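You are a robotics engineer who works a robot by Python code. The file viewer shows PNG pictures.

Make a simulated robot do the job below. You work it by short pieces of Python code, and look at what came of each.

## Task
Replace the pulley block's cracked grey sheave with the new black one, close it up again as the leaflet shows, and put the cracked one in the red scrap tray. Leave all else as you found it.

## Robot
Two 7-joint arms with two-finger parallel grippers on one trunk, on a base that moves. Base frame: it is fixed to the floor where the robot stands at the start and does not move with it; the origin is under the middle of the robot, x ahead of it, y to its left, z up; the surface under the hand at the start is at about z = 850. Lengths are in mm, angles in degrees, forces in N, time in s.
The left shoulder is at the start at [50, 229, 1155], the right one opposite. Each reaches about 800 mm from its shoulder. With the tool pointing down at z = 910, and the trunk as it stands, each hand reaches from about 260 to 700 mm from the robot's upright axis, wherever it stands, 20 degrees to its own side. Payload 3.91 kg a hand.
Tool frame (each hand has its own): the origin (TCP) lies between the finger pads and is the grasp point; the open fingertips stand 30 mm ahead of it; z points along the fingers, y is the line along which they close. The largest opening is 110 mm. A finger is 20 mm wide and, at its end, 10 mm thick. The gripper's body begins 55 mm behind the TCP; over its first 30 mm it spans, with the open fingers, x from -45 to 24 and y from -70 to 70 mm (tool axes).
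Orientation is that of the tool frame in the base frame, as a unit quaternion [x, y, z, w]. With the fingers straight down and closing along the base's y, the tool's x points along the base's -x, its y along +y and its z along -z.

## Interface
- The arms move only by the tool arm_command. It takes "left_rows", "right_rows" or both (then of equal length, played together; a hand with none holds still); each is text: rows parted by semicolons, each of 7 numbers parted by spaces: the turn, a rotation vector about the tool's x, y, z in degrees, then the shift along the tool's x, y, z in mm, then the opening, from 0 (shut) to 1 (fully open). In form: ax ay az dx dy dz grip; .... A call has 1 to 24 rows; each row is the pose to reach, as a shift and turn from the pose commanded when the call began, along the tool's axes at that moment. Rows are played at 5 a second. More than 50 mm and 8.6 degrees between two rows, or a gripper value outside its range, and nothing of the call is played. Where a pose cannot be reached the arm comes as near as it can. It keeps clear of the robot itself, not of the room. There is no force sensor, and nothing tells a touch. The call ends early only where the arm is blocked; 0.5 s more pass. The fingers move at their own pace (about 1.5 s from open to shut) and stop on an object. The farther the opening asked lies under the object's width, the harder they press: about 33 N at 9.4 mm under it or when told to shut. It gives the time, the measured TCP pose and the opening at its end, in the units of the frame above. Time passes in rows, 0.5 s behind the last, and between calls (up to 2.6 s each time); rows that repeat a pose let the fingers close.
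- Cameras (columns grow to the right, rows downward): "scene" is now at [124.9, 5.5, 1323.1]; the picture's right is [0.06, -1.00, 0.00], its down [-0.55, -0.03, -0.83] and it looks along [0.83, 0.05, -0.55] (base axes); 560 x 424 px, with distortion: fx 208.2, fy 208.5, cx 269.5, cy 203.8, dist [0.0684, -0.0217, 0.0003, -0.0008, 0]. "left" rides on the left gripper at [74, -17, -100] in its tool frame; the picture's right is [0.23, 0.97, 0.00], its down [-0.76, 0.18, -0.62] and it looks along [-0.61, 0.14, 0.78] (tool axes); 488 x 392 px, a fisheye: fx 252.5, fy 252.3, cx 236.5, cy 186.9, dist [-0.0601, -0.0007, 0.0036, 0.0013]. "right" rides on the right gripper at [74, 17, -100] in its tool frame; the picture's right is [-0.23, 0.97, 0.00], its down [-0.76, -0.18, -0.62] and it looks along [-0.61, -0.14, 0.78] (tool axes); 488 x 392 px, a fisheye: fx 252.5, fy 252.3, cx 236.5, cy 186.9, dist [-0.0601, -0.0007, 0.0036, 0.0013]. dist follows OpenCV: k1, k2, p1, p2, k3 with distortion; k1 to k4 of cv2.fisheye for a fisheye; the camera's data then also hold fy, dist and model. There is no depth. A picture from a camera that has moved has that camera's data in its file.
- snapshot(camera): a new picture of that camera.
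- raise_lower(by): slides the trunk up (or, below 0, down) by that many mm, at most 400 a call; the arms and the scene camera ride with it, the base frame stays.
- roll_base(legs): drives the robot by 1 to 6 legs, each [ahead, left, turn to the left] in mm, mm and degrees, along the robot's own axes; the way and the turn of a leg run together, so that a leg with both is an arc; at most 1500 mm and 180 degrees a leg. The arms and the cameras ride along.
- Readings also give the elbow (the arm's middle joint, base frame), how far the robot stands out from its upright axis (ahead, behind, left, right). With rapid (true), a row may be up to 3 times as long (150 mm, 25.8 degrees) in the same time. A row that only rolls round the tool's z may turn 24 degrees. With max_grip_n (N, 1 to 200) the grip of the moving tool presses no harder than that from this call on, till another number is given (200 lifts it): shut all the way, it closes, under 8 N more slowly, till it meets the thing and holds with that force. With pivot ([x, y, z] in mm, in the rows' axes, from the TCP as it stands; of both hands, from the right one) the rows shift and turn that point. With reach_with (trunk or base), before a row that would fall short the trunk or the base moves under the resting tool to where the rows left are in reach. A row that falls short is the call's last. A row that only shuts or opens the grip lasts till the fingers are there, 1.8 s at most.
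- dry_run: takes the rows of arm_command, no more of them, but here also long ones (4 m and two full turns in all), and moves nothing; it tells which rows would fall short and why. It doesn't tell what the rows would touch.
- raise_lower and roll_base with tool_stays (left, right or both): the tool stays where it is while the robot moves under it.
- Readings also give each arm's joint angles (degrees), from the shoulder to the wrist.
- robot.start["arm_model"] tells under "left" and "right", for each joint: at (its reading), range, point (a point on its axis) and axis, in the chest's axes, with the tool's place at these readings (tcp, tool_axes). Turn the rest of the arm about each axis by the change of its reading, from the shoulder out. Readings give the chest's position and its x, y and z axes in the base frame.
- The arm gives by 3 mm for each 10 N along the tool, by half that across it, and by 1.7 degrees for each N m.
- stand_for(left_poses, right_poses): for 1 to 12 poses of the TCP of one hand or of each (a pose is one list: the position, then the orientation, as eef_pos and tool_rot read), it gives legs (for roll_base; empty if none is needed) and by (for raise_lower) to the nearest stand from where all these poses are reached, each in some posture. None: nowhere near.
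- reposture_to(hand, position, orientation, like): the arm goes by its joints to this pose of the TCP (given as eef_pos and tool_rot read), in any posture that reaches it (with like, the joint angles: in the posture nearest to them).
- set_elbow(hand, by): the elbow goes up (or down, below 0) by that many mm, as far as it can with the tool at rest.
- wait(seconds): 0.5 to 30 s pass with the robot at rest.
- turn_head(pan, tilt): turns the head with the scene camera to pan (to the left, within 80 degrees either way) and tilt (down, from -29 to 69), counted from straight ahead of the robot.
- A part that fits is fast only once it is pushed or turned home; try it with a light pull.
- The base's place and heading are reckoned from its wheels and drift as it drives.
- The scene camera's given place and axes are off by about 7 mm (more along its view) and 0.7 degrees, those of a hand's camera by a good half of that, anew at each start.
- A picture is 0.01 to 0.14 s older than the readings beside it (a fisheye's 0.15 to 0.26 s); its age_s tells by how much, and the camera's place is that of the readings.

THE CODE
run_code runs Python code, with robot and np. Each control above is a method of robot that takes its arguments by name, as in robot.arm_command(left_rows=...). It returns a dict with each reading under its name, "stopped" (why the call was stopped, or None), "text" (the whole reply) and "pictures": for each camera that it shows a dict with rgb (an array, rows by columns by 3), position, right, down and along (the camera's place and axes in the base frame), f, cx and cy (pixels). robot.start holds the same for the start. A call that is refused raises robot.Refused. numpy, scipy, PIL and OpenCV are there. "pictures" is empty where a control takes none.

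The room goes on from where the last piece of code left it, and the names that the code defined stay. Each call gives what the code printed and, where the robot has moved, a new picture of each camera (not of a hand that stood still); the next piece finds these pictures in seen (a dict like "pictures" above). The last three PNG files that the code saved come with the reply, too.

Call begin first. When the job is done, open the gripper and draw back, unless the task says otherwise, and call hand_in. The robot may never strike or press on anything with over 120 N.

Request:
begin()

```text
The code runs in /workdir/runs/start0.
t: 0.0
left_eef_pos: [488.5, 326.3, 1071.1]
left_tool_rot: [-0.001, 1.0, 0.001, -0.001]
left_grip_width: 110.1
left_joint angles: [94.6, 55.3, -77.3, 89.3, -87.4, 106.5, -145.3]
left_elbow: [241.1, 472.4, 1176.8]
right_eef_pos: [408.0, -79.3, 1124.5]
right_tool_rot: [0.0, 1.0, -0.001, 0.0]
right_grip_width: 110.2
right_joint angles: [114.0, 28.7, -90.1, 100.9, -67.0, 97.0, -106.4]
right_elbow: [308.0, -361.7, 1271.9]
trunk travel left (down, up): [-375.0, 128.0]
robot x, y, heading: [-1.5, -3.8, -0.2]
stands out: [537.0, 295.0, 539.0, 416.0]
chest position: [-0.1, 0.5, 1154.9]
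chest axes: [[1.0, 0.0, 0.0], [0.0, 1.0, 0.0], [0.0, 0.0, 1.0]]
head pan, tilt: [3.3, 33.4]
at 0 s; pictures: scene, right, left
```

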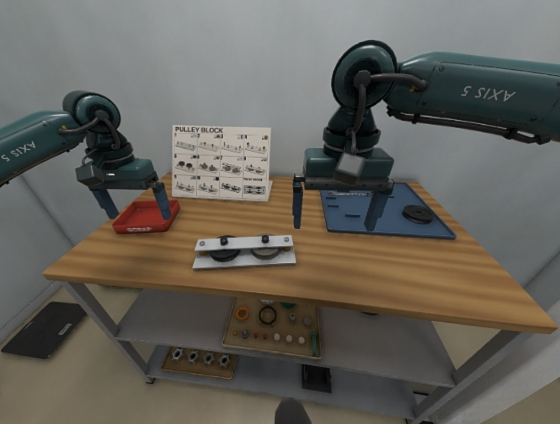

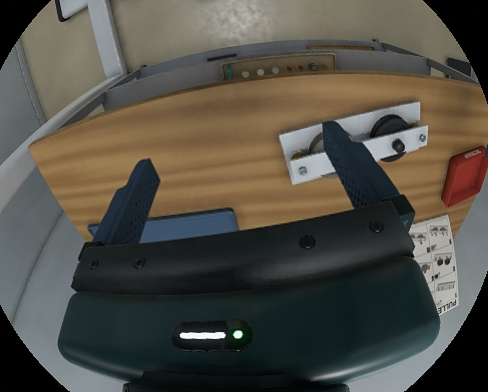

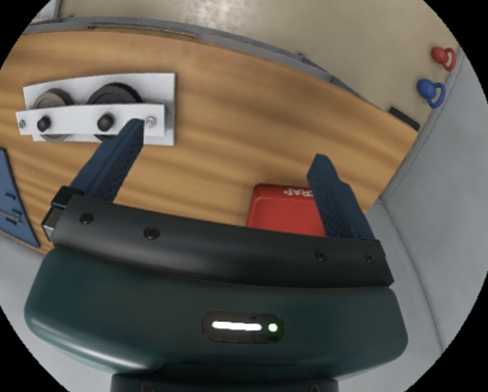

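```python
from PIL import Image
import cv2, os
print(robot.start.keys())
for k,v in robot.start['pictures'].items():
    print(k,{a:b for a,b in v.items() if a!='rgb'})
print(robot.start['arm_model'])
def crop(p,box,s,name):
    im=Image.fromarray(p['rgb'] if isinstance(p,dict) else p).crop(box)
    im=im.resize((int(im.width*s),int(im.height*s)),Image.BICUBIC); im.save(name)
P=robot.start['pictures']
crop(P['scene'],(160,115,290,210),8,'a.png')
crop(P['scene'],(180,170,470,290),4,'b.png')
```

```text
dict_keys(['stopped', 'text', 't', 'left_eef_pos', 'left_tool_rot', 'left_grip_width', 'left_joint angles', 'left_elbow', 'right_eef_pos', 'right_tool_rot', 'right_grip_width', 'right_joint angles', 'right_elbow', 'trunk travel left (down, up)', 'robot x, y, heading', 'stands out', 'chest position', 'chest axes', 'head pan, tilt', 'pictures', 'arm_model'])
scene {'position': array([ 124.9,    5.5, 1323.1]), 'right': array([ 0.0578, -0.9983,  0.    ]), 'down': array([-0.5497, -0.0318, -0.8348]), 'along': array([ 0.8334,  0.0483, -0.5506]), 'f': 208.2, 'cx': 269.5, 'cy': 203.8, 'fy': 208.5, 'dist': array([ 0.0684, -0.0217,  0.0003, -0.0008,  0.    ]), 'model': 'radial', 'age_s': 0.099}
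right {'position': array([ 335.2,  -63. , 1223.6]), 'right': array([2.272e-01, 9.738e-01, 3.000e-04]), 'down': array([ 0.7616, -0.1779,  0.6232]), 'along': array([ 0.6069, -0.1414, -0.7821]), 'f': 252.5, 'cx': 236.5, 'cy': 186.9, 'fy': 252.3, 'dist': array([-0.0601, -0.0007,  0.0036,  0.0013]), 'model': 'fisheye', 'age_s': 0.233}
left {'position': array([ 416.1,  309.4, 1171.3]), 'right': array([-0.2288,  0.9735, -0.0013]), 'down': array([0.7614, 0.1799, 0.6229]), 'along': array([ 0.6066,  0.1415, -0.7824]), 'f': 252.5, 'cx': 236.5, 'cy': 186.9, 'fy': 252.3, 'dist': array([-0.0601, -0.0007,  0.0036,  0.0013]), 'model': 'fisheye', 'age_s': 0.188}
{'left': {'at': [94.64, 55.33, -77.31, 89.26, -87.44, 106.52, -145.33], 'range': [[-66.0, 170.0], [-23.0, 147.0], [-147.0, 147.0], [2.0, 144.0], [-164.0, 164.0], [-115.0, 115.0], [-172.0, 172.0]], 'point': [[50.0, 164.6, 0.0], [50.0, 229.0, 0.0], [102.7, 305.5, 4.3], [241.4, 472.9, 20.0], [328.3, 437.2, 48.1], [489.3, 326.2, 106.2], [489.3, 326.2, 51.2]], 'axis': [[0.0, -1.0, 0.0], [-0.081, 0.0, 0.9967], [-0.5669, -0.8225, -0.0461], [0.2591, -0.125, -0.9577], [-0.7893, 0.5442, -0.2845], [0.5678, 0.8232, -0.0005], [0.0002, 0.0005, 1.0]], 'slides': [False, False, False, False, False, False, False], 'tcp': [489.3, 326.1, -83.8], 'tool_axes': [[-1.0, -0.0013, 0.0002], [-0.0013, 1.0, -0.0005], [-0.0002, -0.0005, -1.0]]}, 'right': {'at': [114.02, 28.74, -90.13, 100.93, -67.04, 97.03, -106.4], 'range': [[-66.0, 170.0], [-23.0, 147.0], [-147.0, 147.0], [2.0, 144.0], [-164.0, 164.0], [-115.0, 115.0], [-172.0, 172.0]], 'point': [[50.0, -164.6, 0.0], [50.0, -229.0, 0.0], [124.5, -273.7, 33.2], [307.1, -360.5, 114.5], [351.4, -275.3, 134.0], [408.6, -81.0, 159.0], [408.6, -81.0, 104.0]], 'axis': [[0.0, -1.0, 0.0], [0.407, 0.0, -0.9134], [0.8009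, -0.4809, 0.3568], [-0.406, 0.002, 0.9139], [0.2804, 0.952, 0.1225], [-0.9593, 0.2825, 0.0], [0.0, 0.0001, -1.0]], 'slides': [False, False, False, False, False, False, False], 'tcp': [408.6, -81.0, -31.0], 'tool_axes': [[-1.0, 0.0001, 0.0], [0.0001, 1.0, 0.0001], [0.0, 0.0001, -1.0]]}}
at 0 s; pictures: a.png, b.png
```

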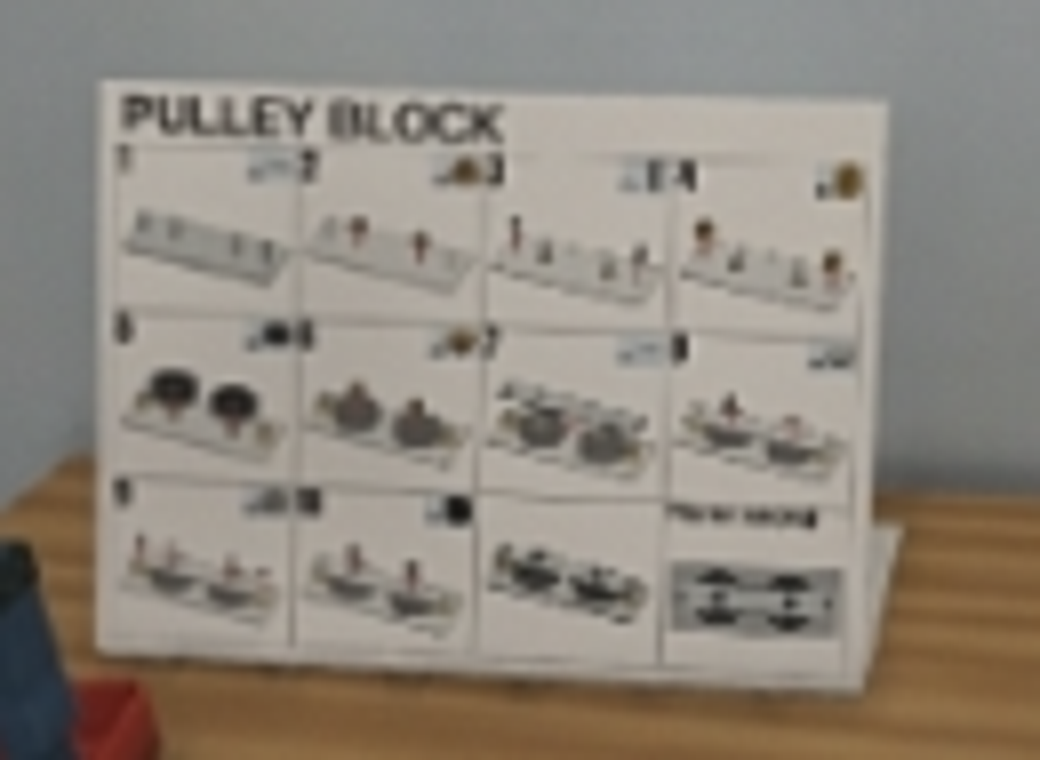

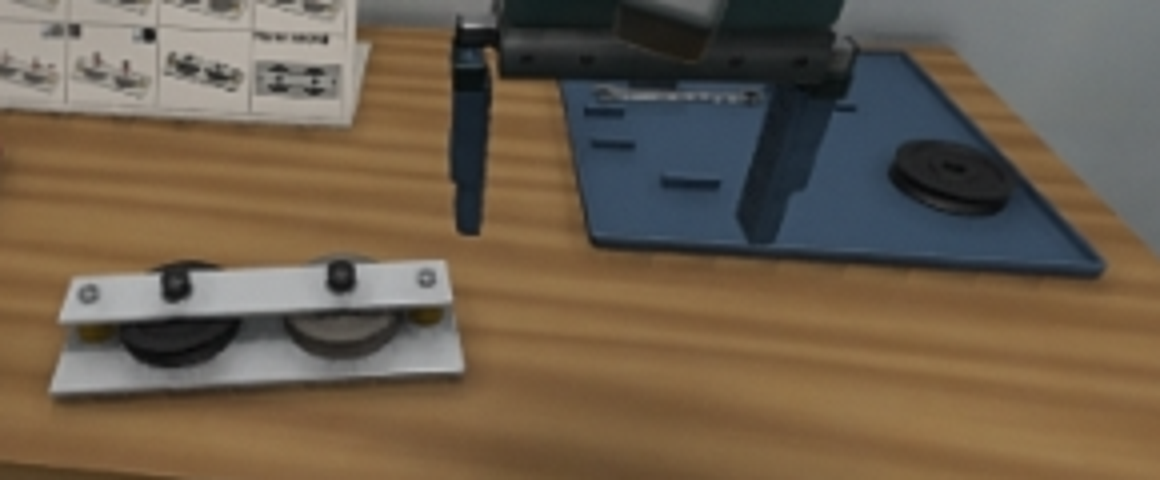

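```python
from scipy.spatial.transform import Rotation as Rot, Slerp
import time
S=dict(robot.start)
def upd(r):
    for k,v in r.items():
        if k not in('pictures',): S[k]=v
    return r
def pose(h):
    return np.array(S[h+'_eef_pos'],float), Rot.from_quat(S[h+'_tool_rot'])
def ray(p,u,v):
    K=np.array([[p['f'],0,p['cx']],[0,p['fy'],p['cy']],[0,0,1.]])
    pt=np.array([[[u,v]]],float)
    if p['model']=='fisheye': n=cv2.fisheye.undistortPoints(pt,K,np.array(p['dist'],float))[0,0]
    else: n=cv2.undistortPoints(pt,K,np.array(p['dist'],float))[0,0]
    d=n[0]*np.array(p['right'])+n[1]*np.array(p['down'])+np.array(p['along'])
    return np.array(p['position'],float), d/np.linalg.norm(d)
def onz(p,u,v,z):
    o,d=ray(p,u,v); return o+d*(z-o[2])/d[2]
def proj(p,X):
    X=np.atleast_2d(np.array(X,float))
    R=np.array([p['right'],p['down'],p['along']])
    c=(X-p['position'])@R.T
    K=np.array([[p['f'],0,p['cx']],[0,p['fy'],p['cy']],[0,0,1.]])
    if p['model']=='fisheye':
        r=np.hypot(c[:,0],c[:,1]); th=np.arctan2(r,c[:,2]); k=p['dist']
        td=th*(1+k[0]*th**2+k[1]*th**4+k[2]*th**6+k[3]*th**8)
        s=td/np.maximum(r,1e-9)
        return np.stack([p['f']*c[:,0]*s+p['cx'],p['fy']*c[:,1]*s+p['cy']],1)
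    return cv2.projectPoints(c,np.zeros(3),np.zeros(3),K,np.array(p['dist'],float))[0][:,0]
def tri(*obs):
    A=np.zeros((3,3));b=np.zeros(3);rs=[]
    for p,u,v in obs:
        o,d=ray(p,u,v); M=np.eye(3)-np.outer(d,d); A+=M;b+=M@o; rs.append((o,M))
    X=np.linalg.solve(A,b)
    return X,[float(np.linalg.norm(M@(X-o))) for o,M in rs]
sc=P['scene']
for n,uv in dict(leafL=(172,197),leafR=(268,201),blockFL=(193,269),blockFR=(296,264),new=(418,216),matFL=(328,231),matFR=(455,238),matBR=(407,183),tray=(145,222),tabFL=(43,275),tabFR=(558,329),tabBR=(417,181)).items():
    print(n,onz(sc,*uv,850).round())
print(tri((sc,266,239),(P['left'],44,123),(P['right'],330,160)))
print(tri((sc,224,241),(P['left'],106,121),(P['right'],399,147)))
```

```text
leafL [870. 466. 850.]
leafR [862.  55. 850.]
blockFL [502. 240. 850.]
blockFR [534. -47. 850.]
new [ 791. -506.  850.]
matFL [ 684. -163.  850.]
matFR [ 677. -559.  850.]
matBR [1057. -592.  850.]
tray [698. 484. 850.]
tabFL [468. 621. 850.]
tabFR [ 398. -589.  850.]
tabBR [1080. -648.  850.]
(array([579.4849356 ,  41.85396606, 890.86954107]), [5.514423127374452, 1.2148598140453086, 5.309671642717373])
(array([561.52062384, 167.96524185, 900.85712496]), [5.548310714138447, 3.135888639296932, 4.143069528887087])
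at 0 s; pictures: none, as the robot has not moved
```

```python
G={'left':1.0,'right':1.0}
DOWN=Rot.from_quat([0,1,0,0])
def ori(yaw=0,pitch=0,roll=0):
    # yaw about base z; pitch>0 tips fingers forward(+x)
    return Rot.from_euler('z',yaw,degrees=True)*Rot.from_euler('y',-pitch,degrees=True)*Rot.from_euler('x',roll,degrees=True)*DOWN
def mkrows(h,wps,step=40,astep=7.5):
    p0,R0=pose(h); rows=[]; pp,Rp=p0,R0; g=G[h]
    for w in wps:
        p=pp if w[0] is None else np.array(w[0],float); R=Rp if w[1] is None else w[1]
        if len(w)>2 and w[2] is not None: g=w[2]
        rv=(Rp.inv()*R).as_rotvec(degrees=True)
        pure=np.hypot(rv[0],rv[1])<0.5 and np.linalg.norm(p-pp)<1.0
        n=max(1,int(np.ceil(np.linalg.norm(p-pp)/step)),int(np.ceil(np.linalg.norm(rv)/astep)))
        for i in range(1,n+1):
            pi=pp+(p-pp)*i/n; Ri=Rp*Rot.from_rotvec(rv*i/n,degrees=True)
            rows.append(list((R0.inv()*Ri).as_rotvec(degrees=True))+list(R0.inv().apply(pi-p0))+[g])
        pp,Rp=p,R
    return rows,g
def txt(rows): return '; '.join(' '.join('%.3f'%x for x in r) for r in rows)
def rep(h):
    p,R=pose(h); e=(R*DOWN.inv()).as_euler('ZYX',degrees=True)
    print(h,'t',S['t'],'pos',p.round(1),'ypr',e.round(1),'w',S[h+'_grip_width'],'J',S[h+'_joint angles'])
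LAST={}
def cmd(h,rows,**kw):
    r=upd(robot.arm_command(**{h+'_rows':txt(rows)},**kw)); G[h]=rows[-1][6]
    LAST.update(r['pictures'])
    if r['stopped']: print('STOPPED',r['stopped'])
    return r
def go(h,p=None,R=None,g=None,step=40,astep=7.5,quiet=False,**kw):
    p0,R0=pose(h)
    p=p0 if p is None else np.array(p,float); R=R0 if R is None else R
    while True:
        rows,gg=mkrows(h,[(p,R,g)],step,astep)
        r=cmd(h,rows[:24],**kw)
        if len(rows)<=24 or r['stopped']: break
    if not quiet: rep(h)
    return r
def dry(h,wps):
    rows,g=mkrows(h,wps,step=200,astep=45)
    print(robot.dry_run(**{h+'_rows':txt(rows)})['text'])
def snap(c):
    r=robot.snapshot(camera=c); LAST.update(r['pictures']); return r['pictures'][c]
dry('left',[([660,300,1100],ori(0,55))])
dry('left',[([720,380,1080],ori(0,55))])
dry('left',[([720,150,1080],ori(0,55))])
```

```text
every row is in reach
every row is in reach
every row is in reach
at 0 s; pictures: scene
```

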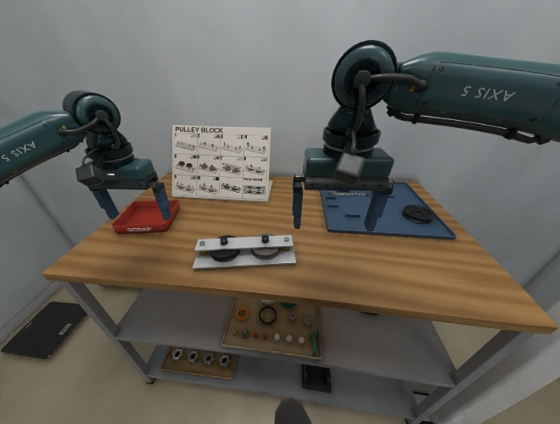

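```python
r=go('left',[680,270,1110],ori(0,55))
p=r['pictures']['left']; print(p['position'])
Image.fromarray(p['rgb'][::-1,::-1]).resize((1464,1176),Image.BICUBIC).save('a.png')
```

```text
left t 2.2 pos [ 680.   270.1 1110.7] ypr [  0.1 -55.   -0.2] w 110.1 J [88.4, 45.2, -75.9, 83.8, -128.5, 59.7, -135.8]
Traceback (most recent call last):
  File "code4", line 3, in <module>
    p=r['pictures']['left']; print(p['position'])
      ~~~~~~~~~~~~~^^^^^^^^
KeyError: 'left'
at 2 s; pictures: scene, left
```

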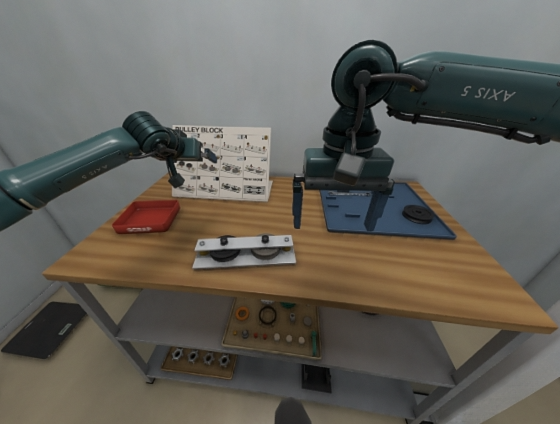

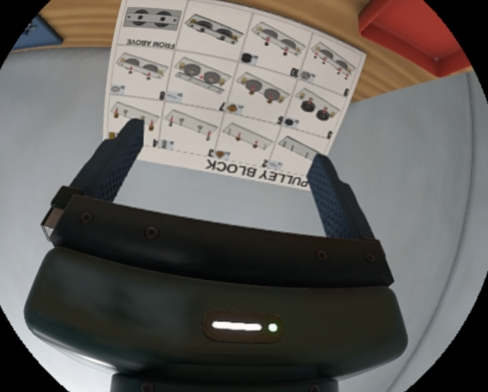

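```python
p=snap('left'); print(p['position']); L0=p
sc=snap('scene')
print(tri((P['scene'],271,128),(p,101,160)))
def view(p,name,target=None,fov=70,size=1100,up=(0,0,1),uv=None,aspect=1.0):
    o=np.array(p['position'])
    d=ray(p,*uv)[1] if uv is not None else (np.array(target)-o)/np.linalg.norm(np.array(target)-o)
    r_=np.cross(d,up); r_/=np.linalg.norm(r_); dn=np.cross(d,r_)
    f=size/2/np.tan(np.radians(fov/2)); H=int(size*aspect)
    uu,vv=np.meshgrid(np.arange(size)-size/2,np.arange(H)-H/2)
    X=o+(d*f+uu[...,None]*r_+vv[...,None]*dn).reshape(-1,3)
    m=proj(p,X).reshape(H,size,2).astype(np.float32)
    im=cv2.remap(p['rgb'],m[...,0],m[...,1],cv2.INTER_CUBIC)
    if name: Image.fromarray(im).save(name)
    return im
view(p,'a.png',uv=(235,85),fov=66,size=1300,aspect=0.8);
```

```text
[ 557.9  252.3 1105.5]
(array([ 998.22233825,   53.33905083, 1118.20994754]), [7.034747147470563, 7.0347471474702745])
at 2 s; pictures: a.png
```

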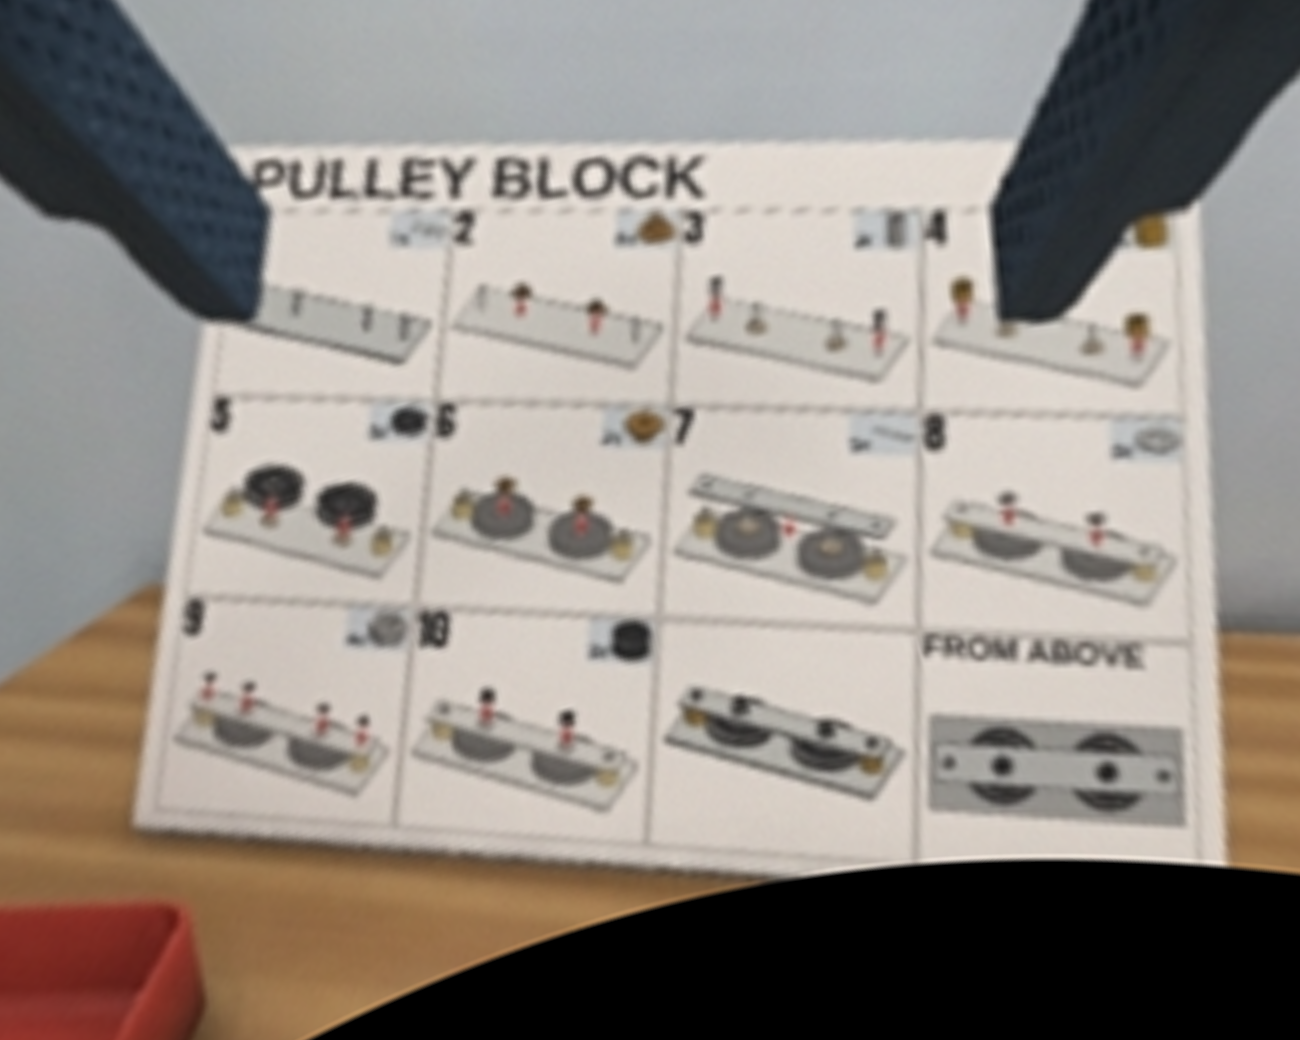

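```python
n=np.array([-0.914,0,0.406])
def tcp_for_cam(h,cam,R):
    off=np.array([74,-17 if h=='left' else 17,-100.]); return np.array(cam)-R.apply(off)
R=ori(0,45)
LV=[]
for i,c in enumerate([(935,340,1010),(935,130,1010)]):
    t=tcp_for_cam('left',np.array(c)+n*230,R); print(t)
    go('left',t,R); p=snap('left'); LV.append(p)
    view(p,'ab'[i]+'.png',uv=(236,105),fov=70,size=1300,aspect=0.75)
```

```text
[ 847.81657993  357.         1084.99522369]
left t 3.6 pos [ 784.1  321.6 1093.9] ypr [ -0.1 -49.   -0.1] w 110.1 J [95.4, 22.9, -86.1, 28.3, -98.1, 48.4, -173.1]
[ 847.81657993  147.         1084.99522369]
left t 4.5 pos [ 791.2  299.1 1093.3] ypr [  0.5 -48.5  -0.2] w 110.1 J [96.6, 17.9, -93.1, 23.0, -92.0, 47.1, -172.6]
at 4 s; pictures: scene, left, a.png, b.png
```

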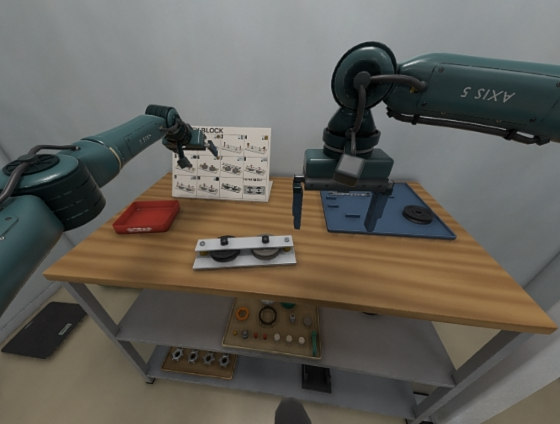

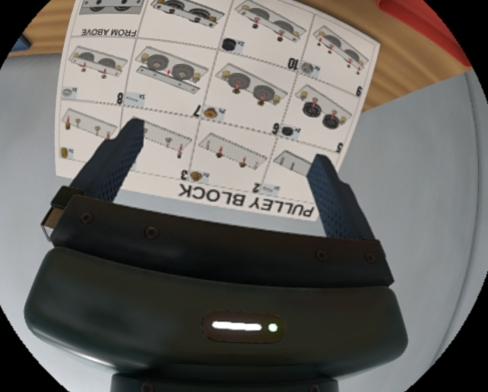

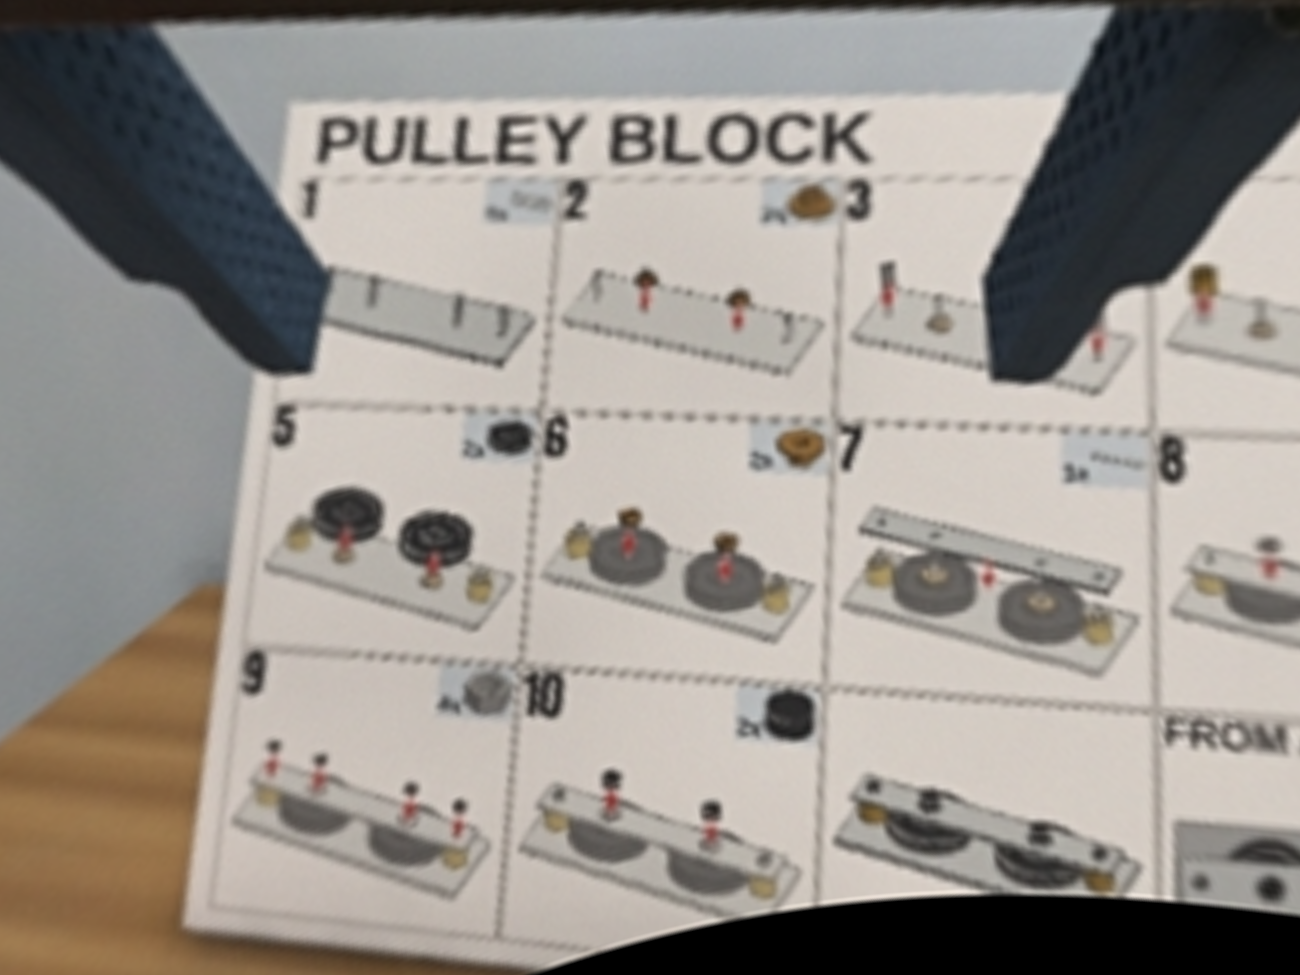

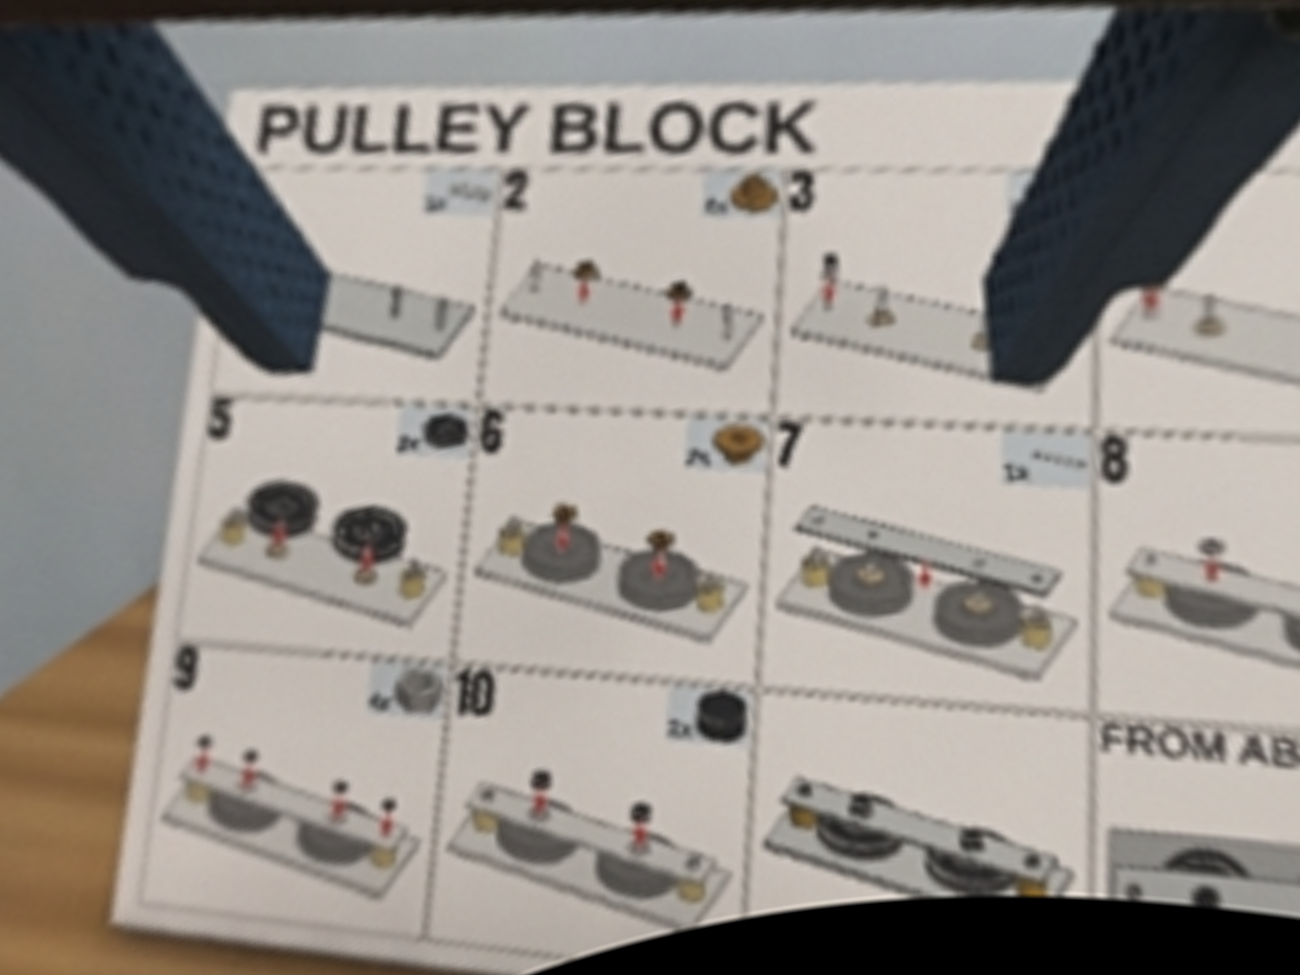

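```python
def go(h,p=None,R=None,g=None,step=40,astep=7.5,quiet=False,**kw):
    p0,R0=pose(h)
    p=p0 if p is None else np.array(p,float); R=R0 if R is None else R
    while True:
        rows,gg=mkrows(h,[(p,R,g)],step,astep)
        r=cmd(h,rows[:24],**kw)
        if len(rows)<=24 or r['stopped'] or 'short' in r['text']: break
    p1,R1=pose(h)
    if np.linalg.norm(p1-p)>4 or (R1.inv()*R).magnitude()>0.04 or 'short' in r['text']: print('!! off target',(p1-p).round(1),r['text'][:400])
    if not quiet: rep(h)
    return r
go('left',[650,300,1100],ori(0,30))
go('left',[590,110,1010],ori(0,0))
p=snap('left'); B0=p
view(p,'a.png',target=(570,100,880),fov=100,size=1400,aspect=0.6);
```

```text
left t 5.8 pos [ 650.7  299.9 1101. ] ypr [  0.1 -30.4   0.2] w 110.1 J [109.5, 42.0, -102.3, 70.8, -91.5, 69.0, -150.0]
left t 7.5 pos [ 587.5  111.2 1009.9] ypr [-0.3  0.2 -0.1] w 110.1 J [100.3, 15.9, -100.7, 58.2, -77.2, 88.6, -139.1]
at 7 s; pictures: scene, left, a.png
```

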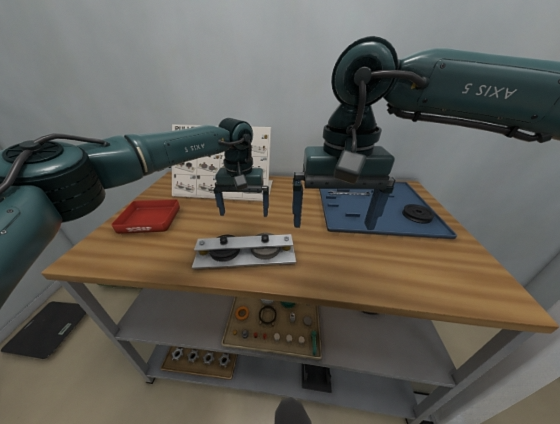

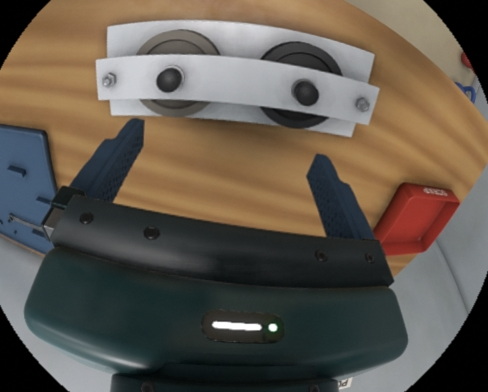

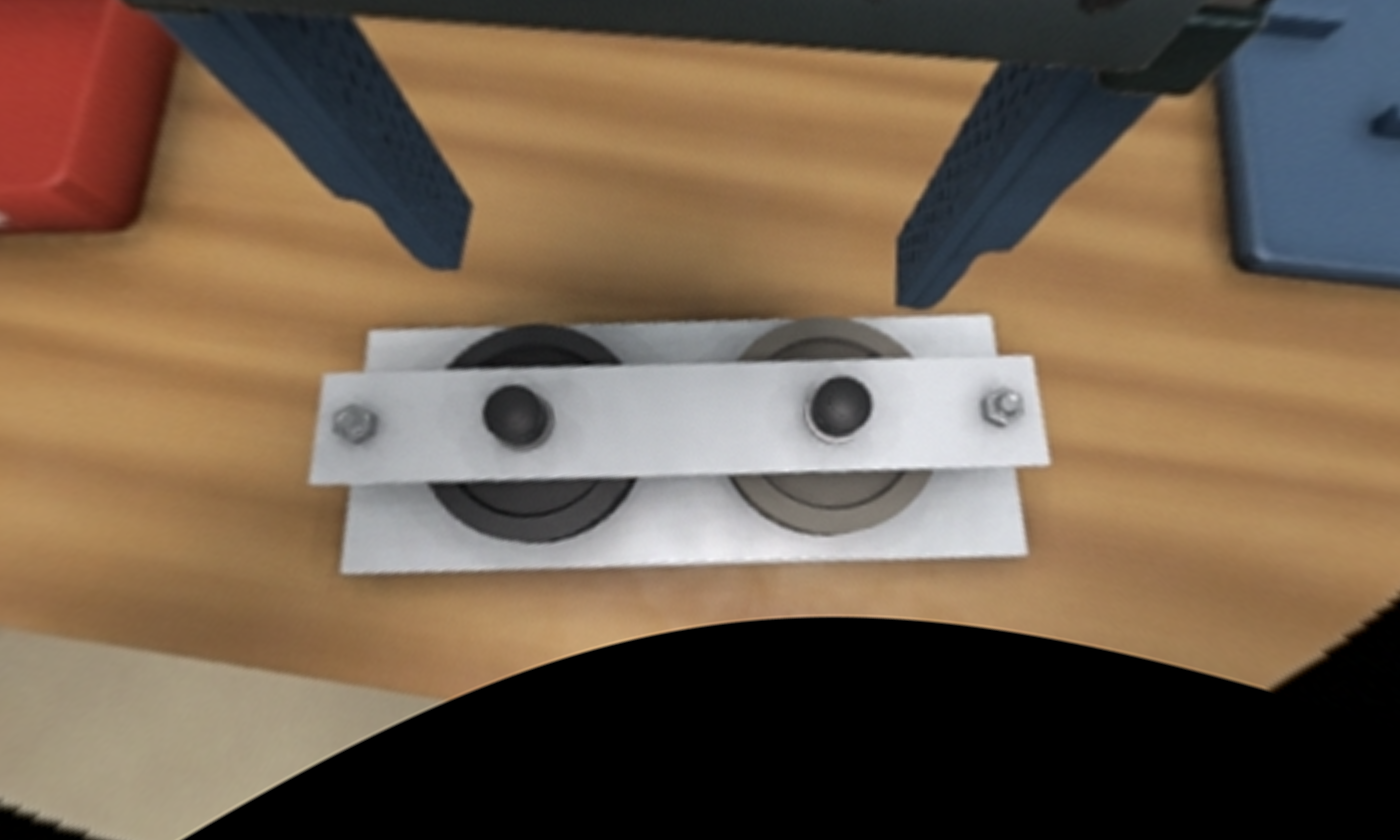

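```python
go('right',[700,-330,1070],ori(0,30))
p=snap('right'); M0=p
view(p,'a.png',target=(820,-350,850),fov=95,size=1400,aspect=0.8);
```

```text
right t 10.1 pos [ 701.4 -331.9 1069. ] ypr [ -0.2 -30.    0.2] w 110.2 J [99.0, 34.6, -92.5, 49.3, -93.9, 67.9, -164.0]
at 10 s; pictures: scene, right, a.png
```

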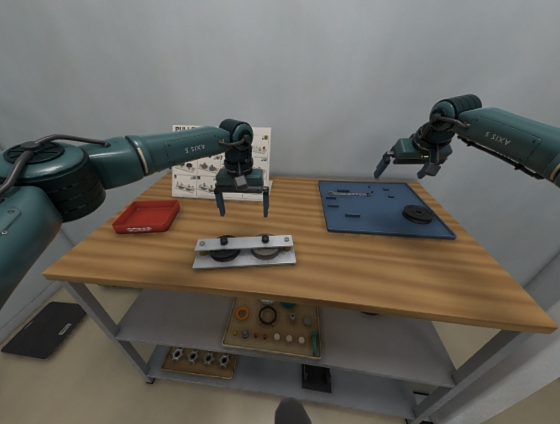

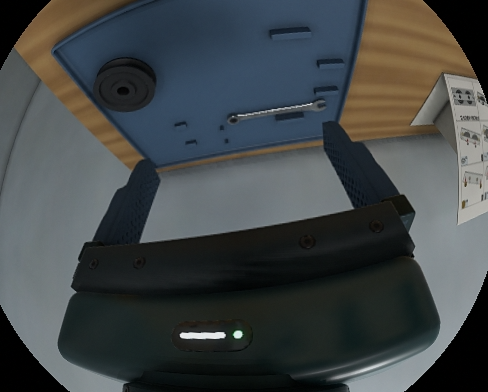

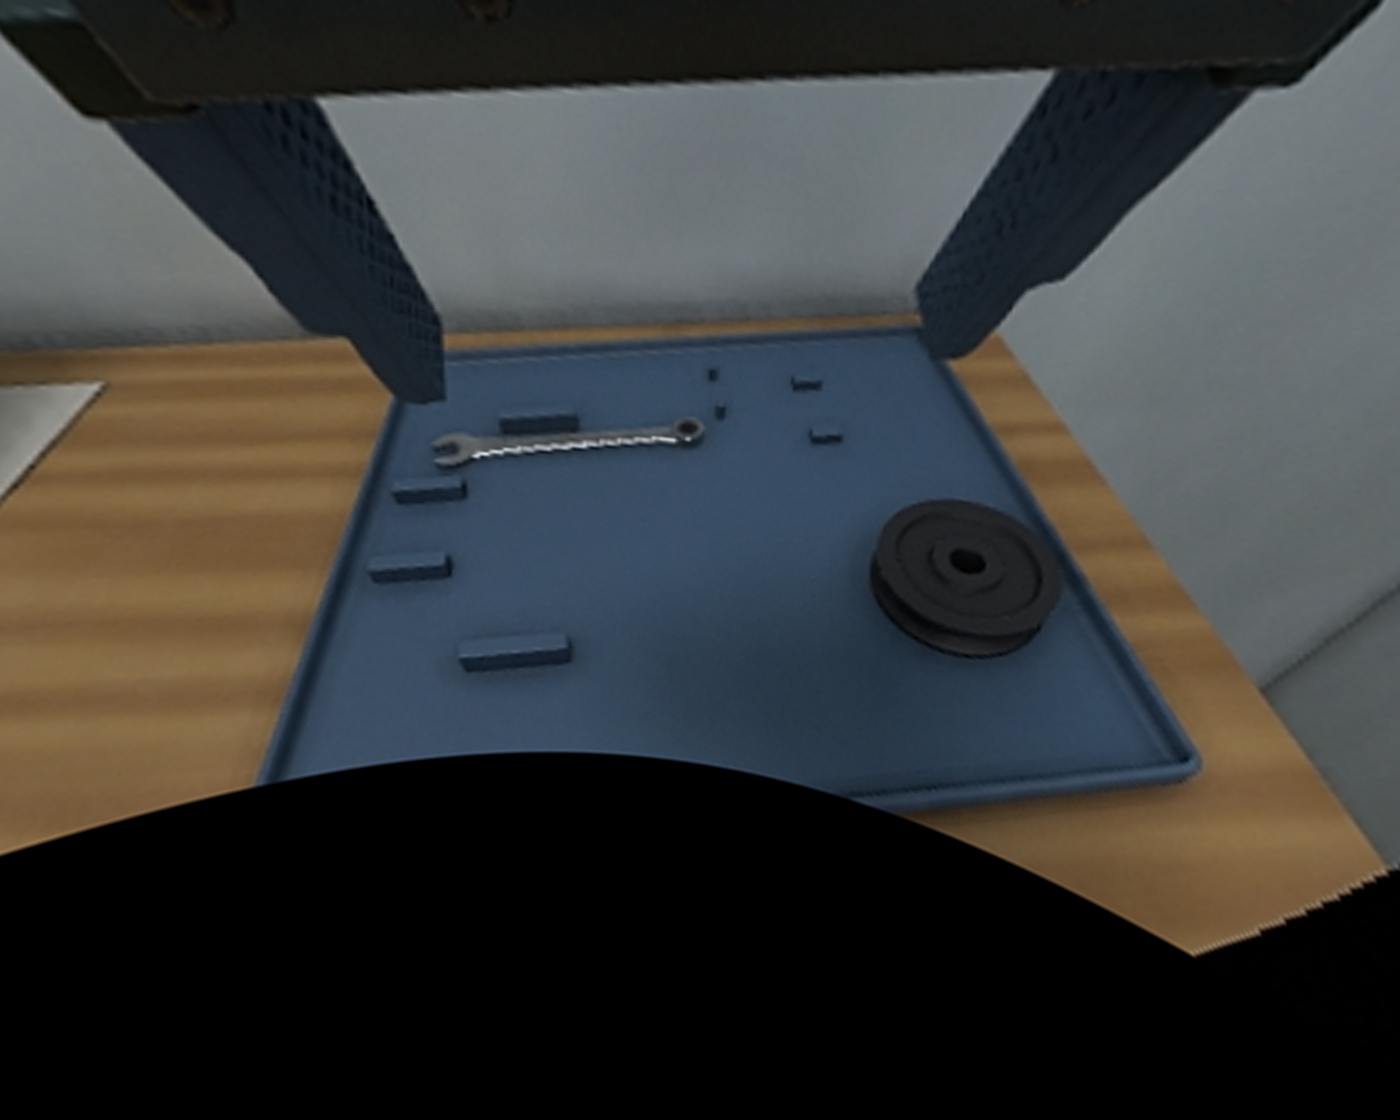

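```python
go('right',[500,-300,1090],ori(0,0))
go('left',[520,280,1080],ori(0,0))
r=upd(robot.turn_head(pan=0,tilt=69)); print(r['text'])
p=snap('scene'); H0=p
Image.fromarray(p['rgb']).resize((1400,1060),Image.BICUBIC).save('a.png')
```

```text
right t 11.7 pos [ 498.1 -301.5 1088.1] ypr [ 0.1 -0.2 -0.2] w 110.2 J [109.4, 51.3, -95.5, 86.9, -78.7, 100.1, -144.1]
left t 13.1 pos [ 519.8  279.3 1080.1] ypr [0.1 0.  0. ] w 110.1 J [111.1, 45.6, -100.9, 81.9, -76.0, 96.4, -144.3]
t: 14.5
left_eef_pos: [520.6, 279.9, 1079.2]
left_tool_rot: [-0.001, 1.0, 0.0, -0.001]
left_grip_width: 110.1
left_joint angles: [110.9, 45.5, -101.0, 81.8, -76.1, 96.4, -144.2]
left_elbow: [264.5, 438.0, 1232.0]
right_eef_pos: [498.2, -301.4, 1088.2]
right_tool_rot: [-0.002, 1.0, -0.001, 0.001]
right_grip_width: 110.2
right_joint angles: [109.5, 51.1, -95.4, 86.6, -78.5, 100.4, -144.2]
right_elbow: [247.7, -456.8, 1225.3]
trunk travel left (down, up): [-375.0, 128.0]
robot x, y, heading: [-1.5, -3.8, -0.2]
stands out: [568.0, 295.0, 503.0, 522.0]
chest position: [0.9, -0.3, 1152.3]
chest axes: [[1.0, 0.0, 0.0], [0.0, 1.0, 0.0], [0.0, 0.0, 1.0]]
head pan, tilt: [-0.1, 68.7]
at 14 s; pictures: scene, right, left, a.png
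```

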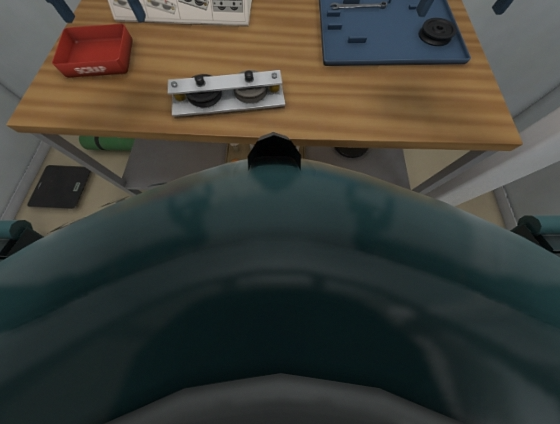

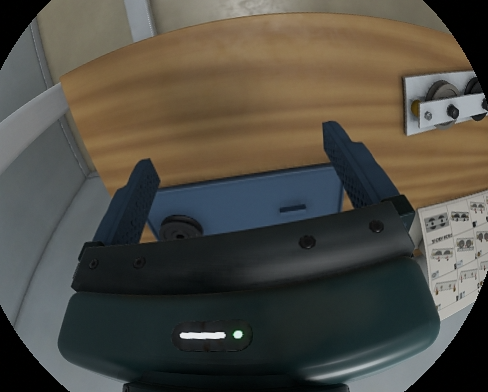

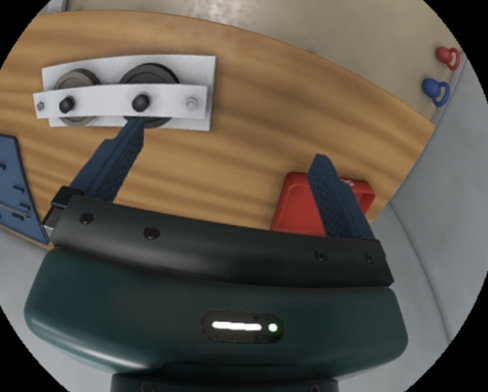

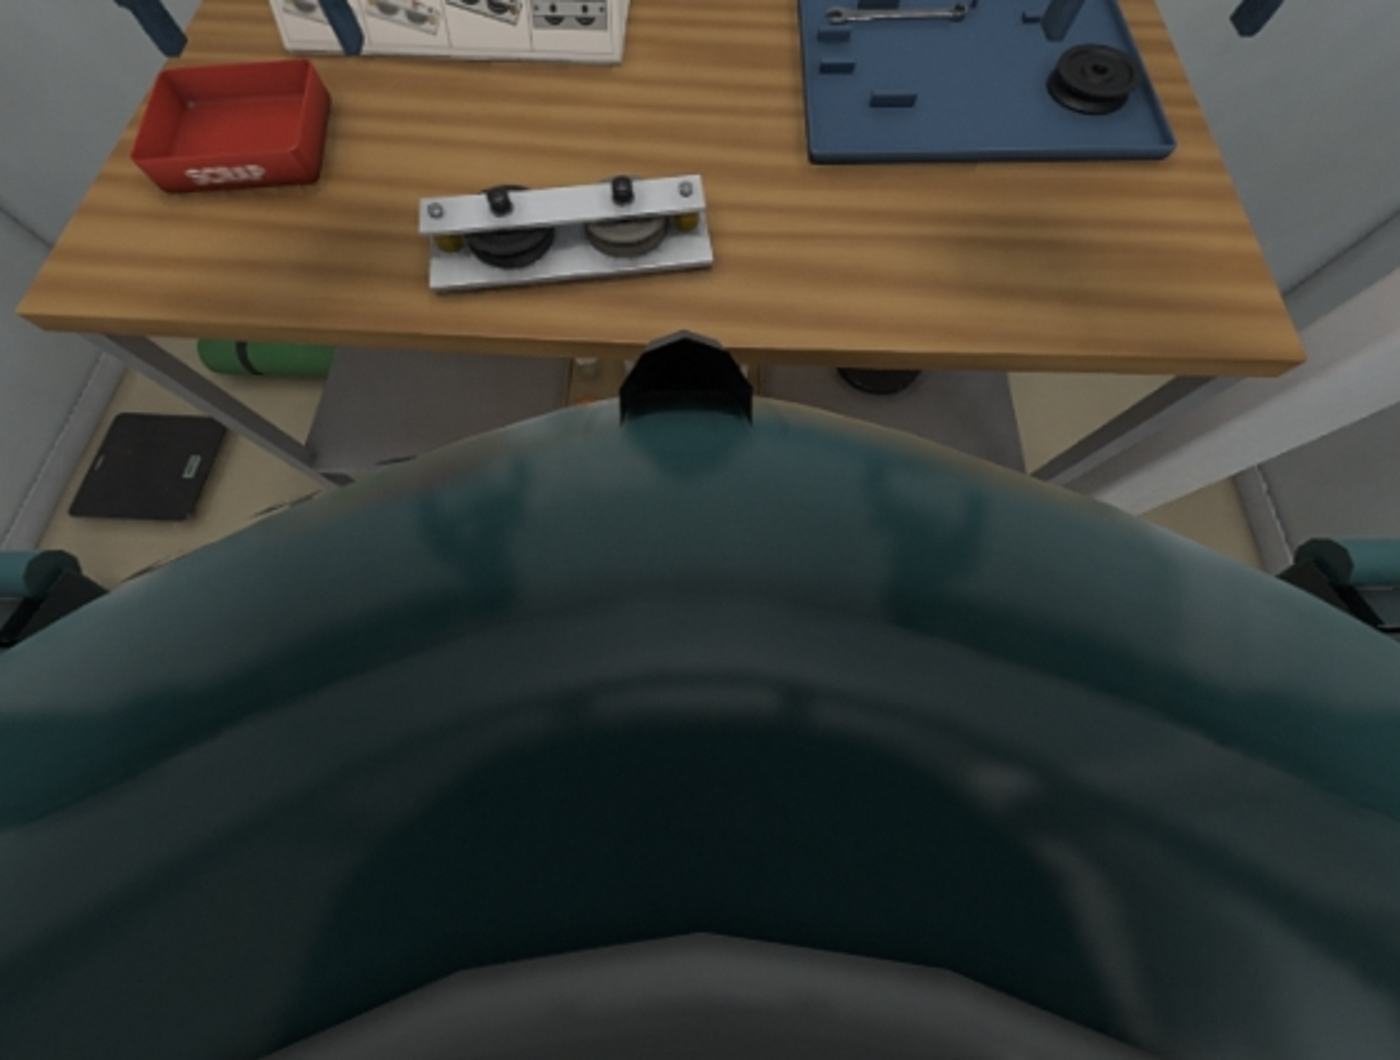

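```python
upd(robot.turn_head(pan=0,tilt=42))
dry('right',[([330,-200,1050],ori(0,-35))])
go('right',[330,-200,1050],ori(0,-35))
p=snap('right'); BV=p
view(p,'a.png',target=(250,-100,0),fov=80,size=1200,aspect=0.8,up=(1,0,0));
for i in range(3):
    r=upd(robot.wait(seconds=0.5)); print(r['left_eef_pos'],r['right_eef_pos'],r['right_tool_rot'],r['chest position'],r['robot x, y, heading'])
```

```text
every row is in reach
right t 17.5 pos [ 330.  -197.5 1052.1] ypr [-0.2 35.3 -0.2] w 110.2 J [102.6, 47.7, -96.9, 107.1, -50.0, 107.3, -116.2]
[520.6, 280.0, 1079.2] [330.2, -197.8, 1052.1] [0.001, 0.953, 0.0, -0.303] [0.4, -0.2, 1159.4] [-1.5, -3.8, -0.2]
[520.6, 279.9, 1079.3] [330.2, -197.8, 1052.1] [0.001, 0.953, 0.0, -0.302] [0.4, -0.2, 1159.4] [-1.5, -3.8, -0.2]
[520.6, 279.9, 1079.2] [330.2, -197.8, 1052.1] [0.001, 0.953, 0.0, -0.302] [0.4, -0.2, 1159.4] [-1.5, -3.8, -0.2]
at 19 s; pictures: scene, right, a.png
```

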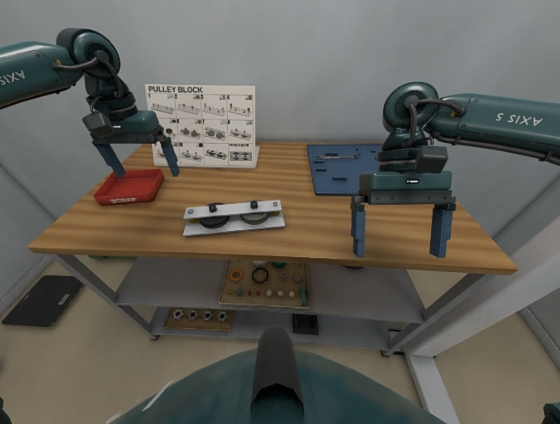

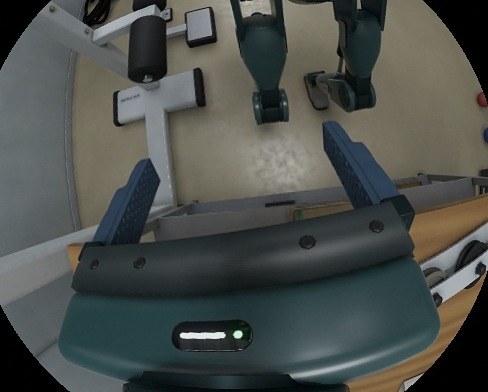

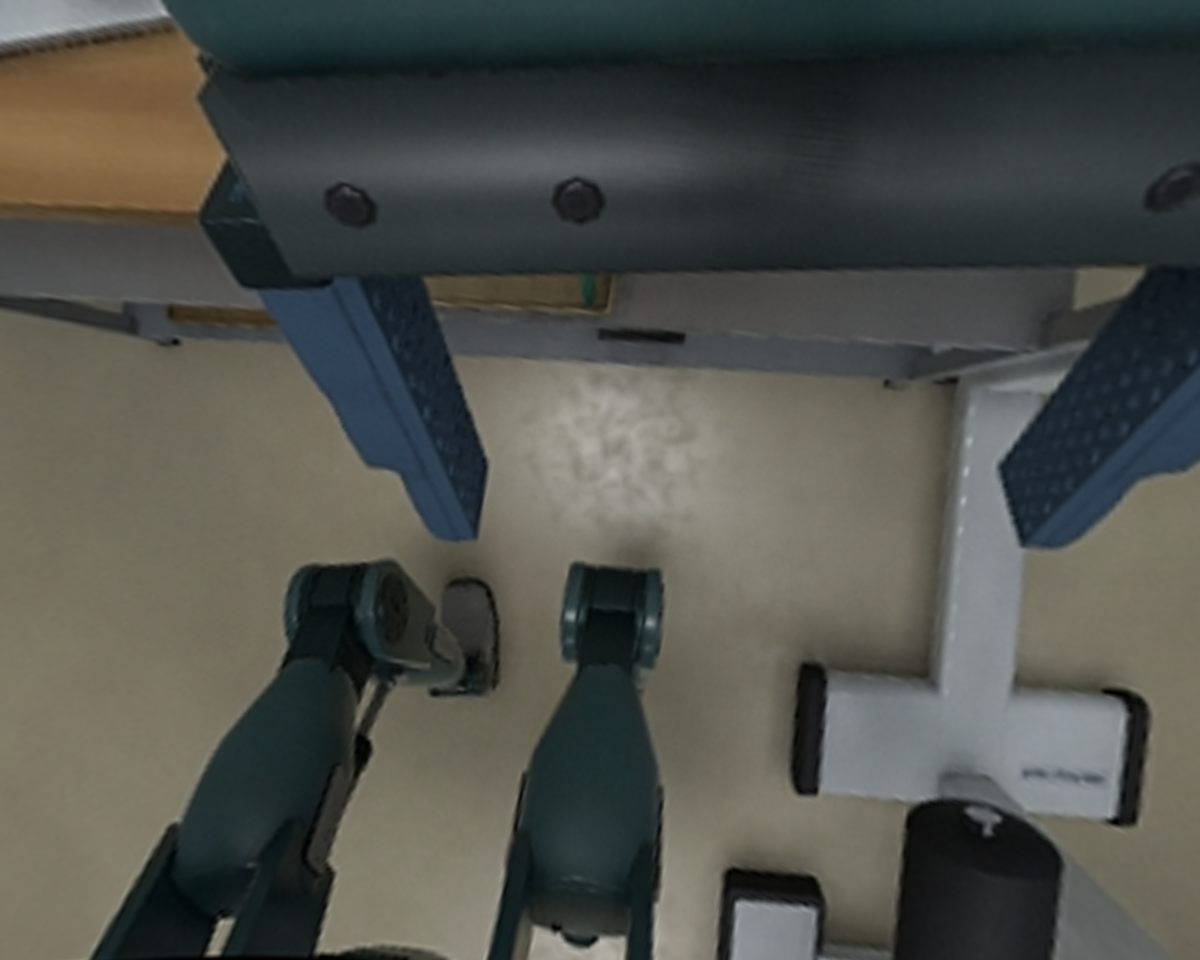

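```python
for n_,uv in dict(kneeR=(270,124),kneeL=(358,110),footL=(320,110),gymfoot=(205,105),gymfoot2=(200,68),gymbar=(172,195),shelfedge=(260,199),gym3=(217,42)).items():
    print(n_,[onz(BV,*uv,z).round() for z in (0,300,450,600)])
for n_,uv in dict(ring=(234,119),open=(319,105),sheave=(123,90)).items(): print(n_,onz(M0,*uv,858 if n_!='sheave' else 875).round())
q=list(DOWN.as_quat())
for nm,pp in dict(sheave=[780,-500,880],wrench=[930,-280,880]).items():
    print(nm,robot.stand_for(right_poses=[pp+q])['text'])
print('tray',robot.stand_for(left_poses=[[700,480,920]+q])['text'])
```

```text
kneeR [array([ 116., -140.,    0.]), array([ 170., -151.,  300.]), array([ 197., -156.,  450.]), array([ 224., -161.,  600.])]
kneeL [array([113., 316.,   0.]), array([167., 189., 300.]), array([195., 125., 450.]), array([222.,  62., 600.])]
footL [array([ 88., 114.,   0.]), array([149.,  38., 300.]), array([180.,   1., 450.]), array([210., -37., 600.])]
gymfoot [array([ -47., -430.,    0.]), array([  49., -366.,  300.]), array([  97., -335.,  450.]), array([ 145., -303.,  600.])]
gymfoot2 [array([-259., -423.,    0.]), array([-109., -361.,  300.]), array([ -34., -330.,  450.]), array([  41., -300.,  600.])]
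gymbar [array([ 360., -681.,    0.]), array([ 351., -554.,  300.]), array([ 347., -490.,  450.]), array([ 343., -426.,  600.])]
shelfedge [array([ 454., -253.,    0.]), array([ 422., -235.,  300.]), array([ 405., -226.,  450.]), array([ 389., -217.,  600.])]
gym3 [array([-394., -309.,    0.]), array([-210., -277.,  300.]), array([-118., -260.,  450.]), array([ -26., -244.,  600.])]
ring [ 927. -356.  858.]
open [ 930. -207.  858.]
sheave [ 776. -479.  875.]
sheave legs: None
by: None
wrench legs: None
by: None
tray legs: [[150.0, 225.0, 0.0], [0.0, 0.0, -15.0]]
by: 0.0
at 19 s; pictures: scene
```

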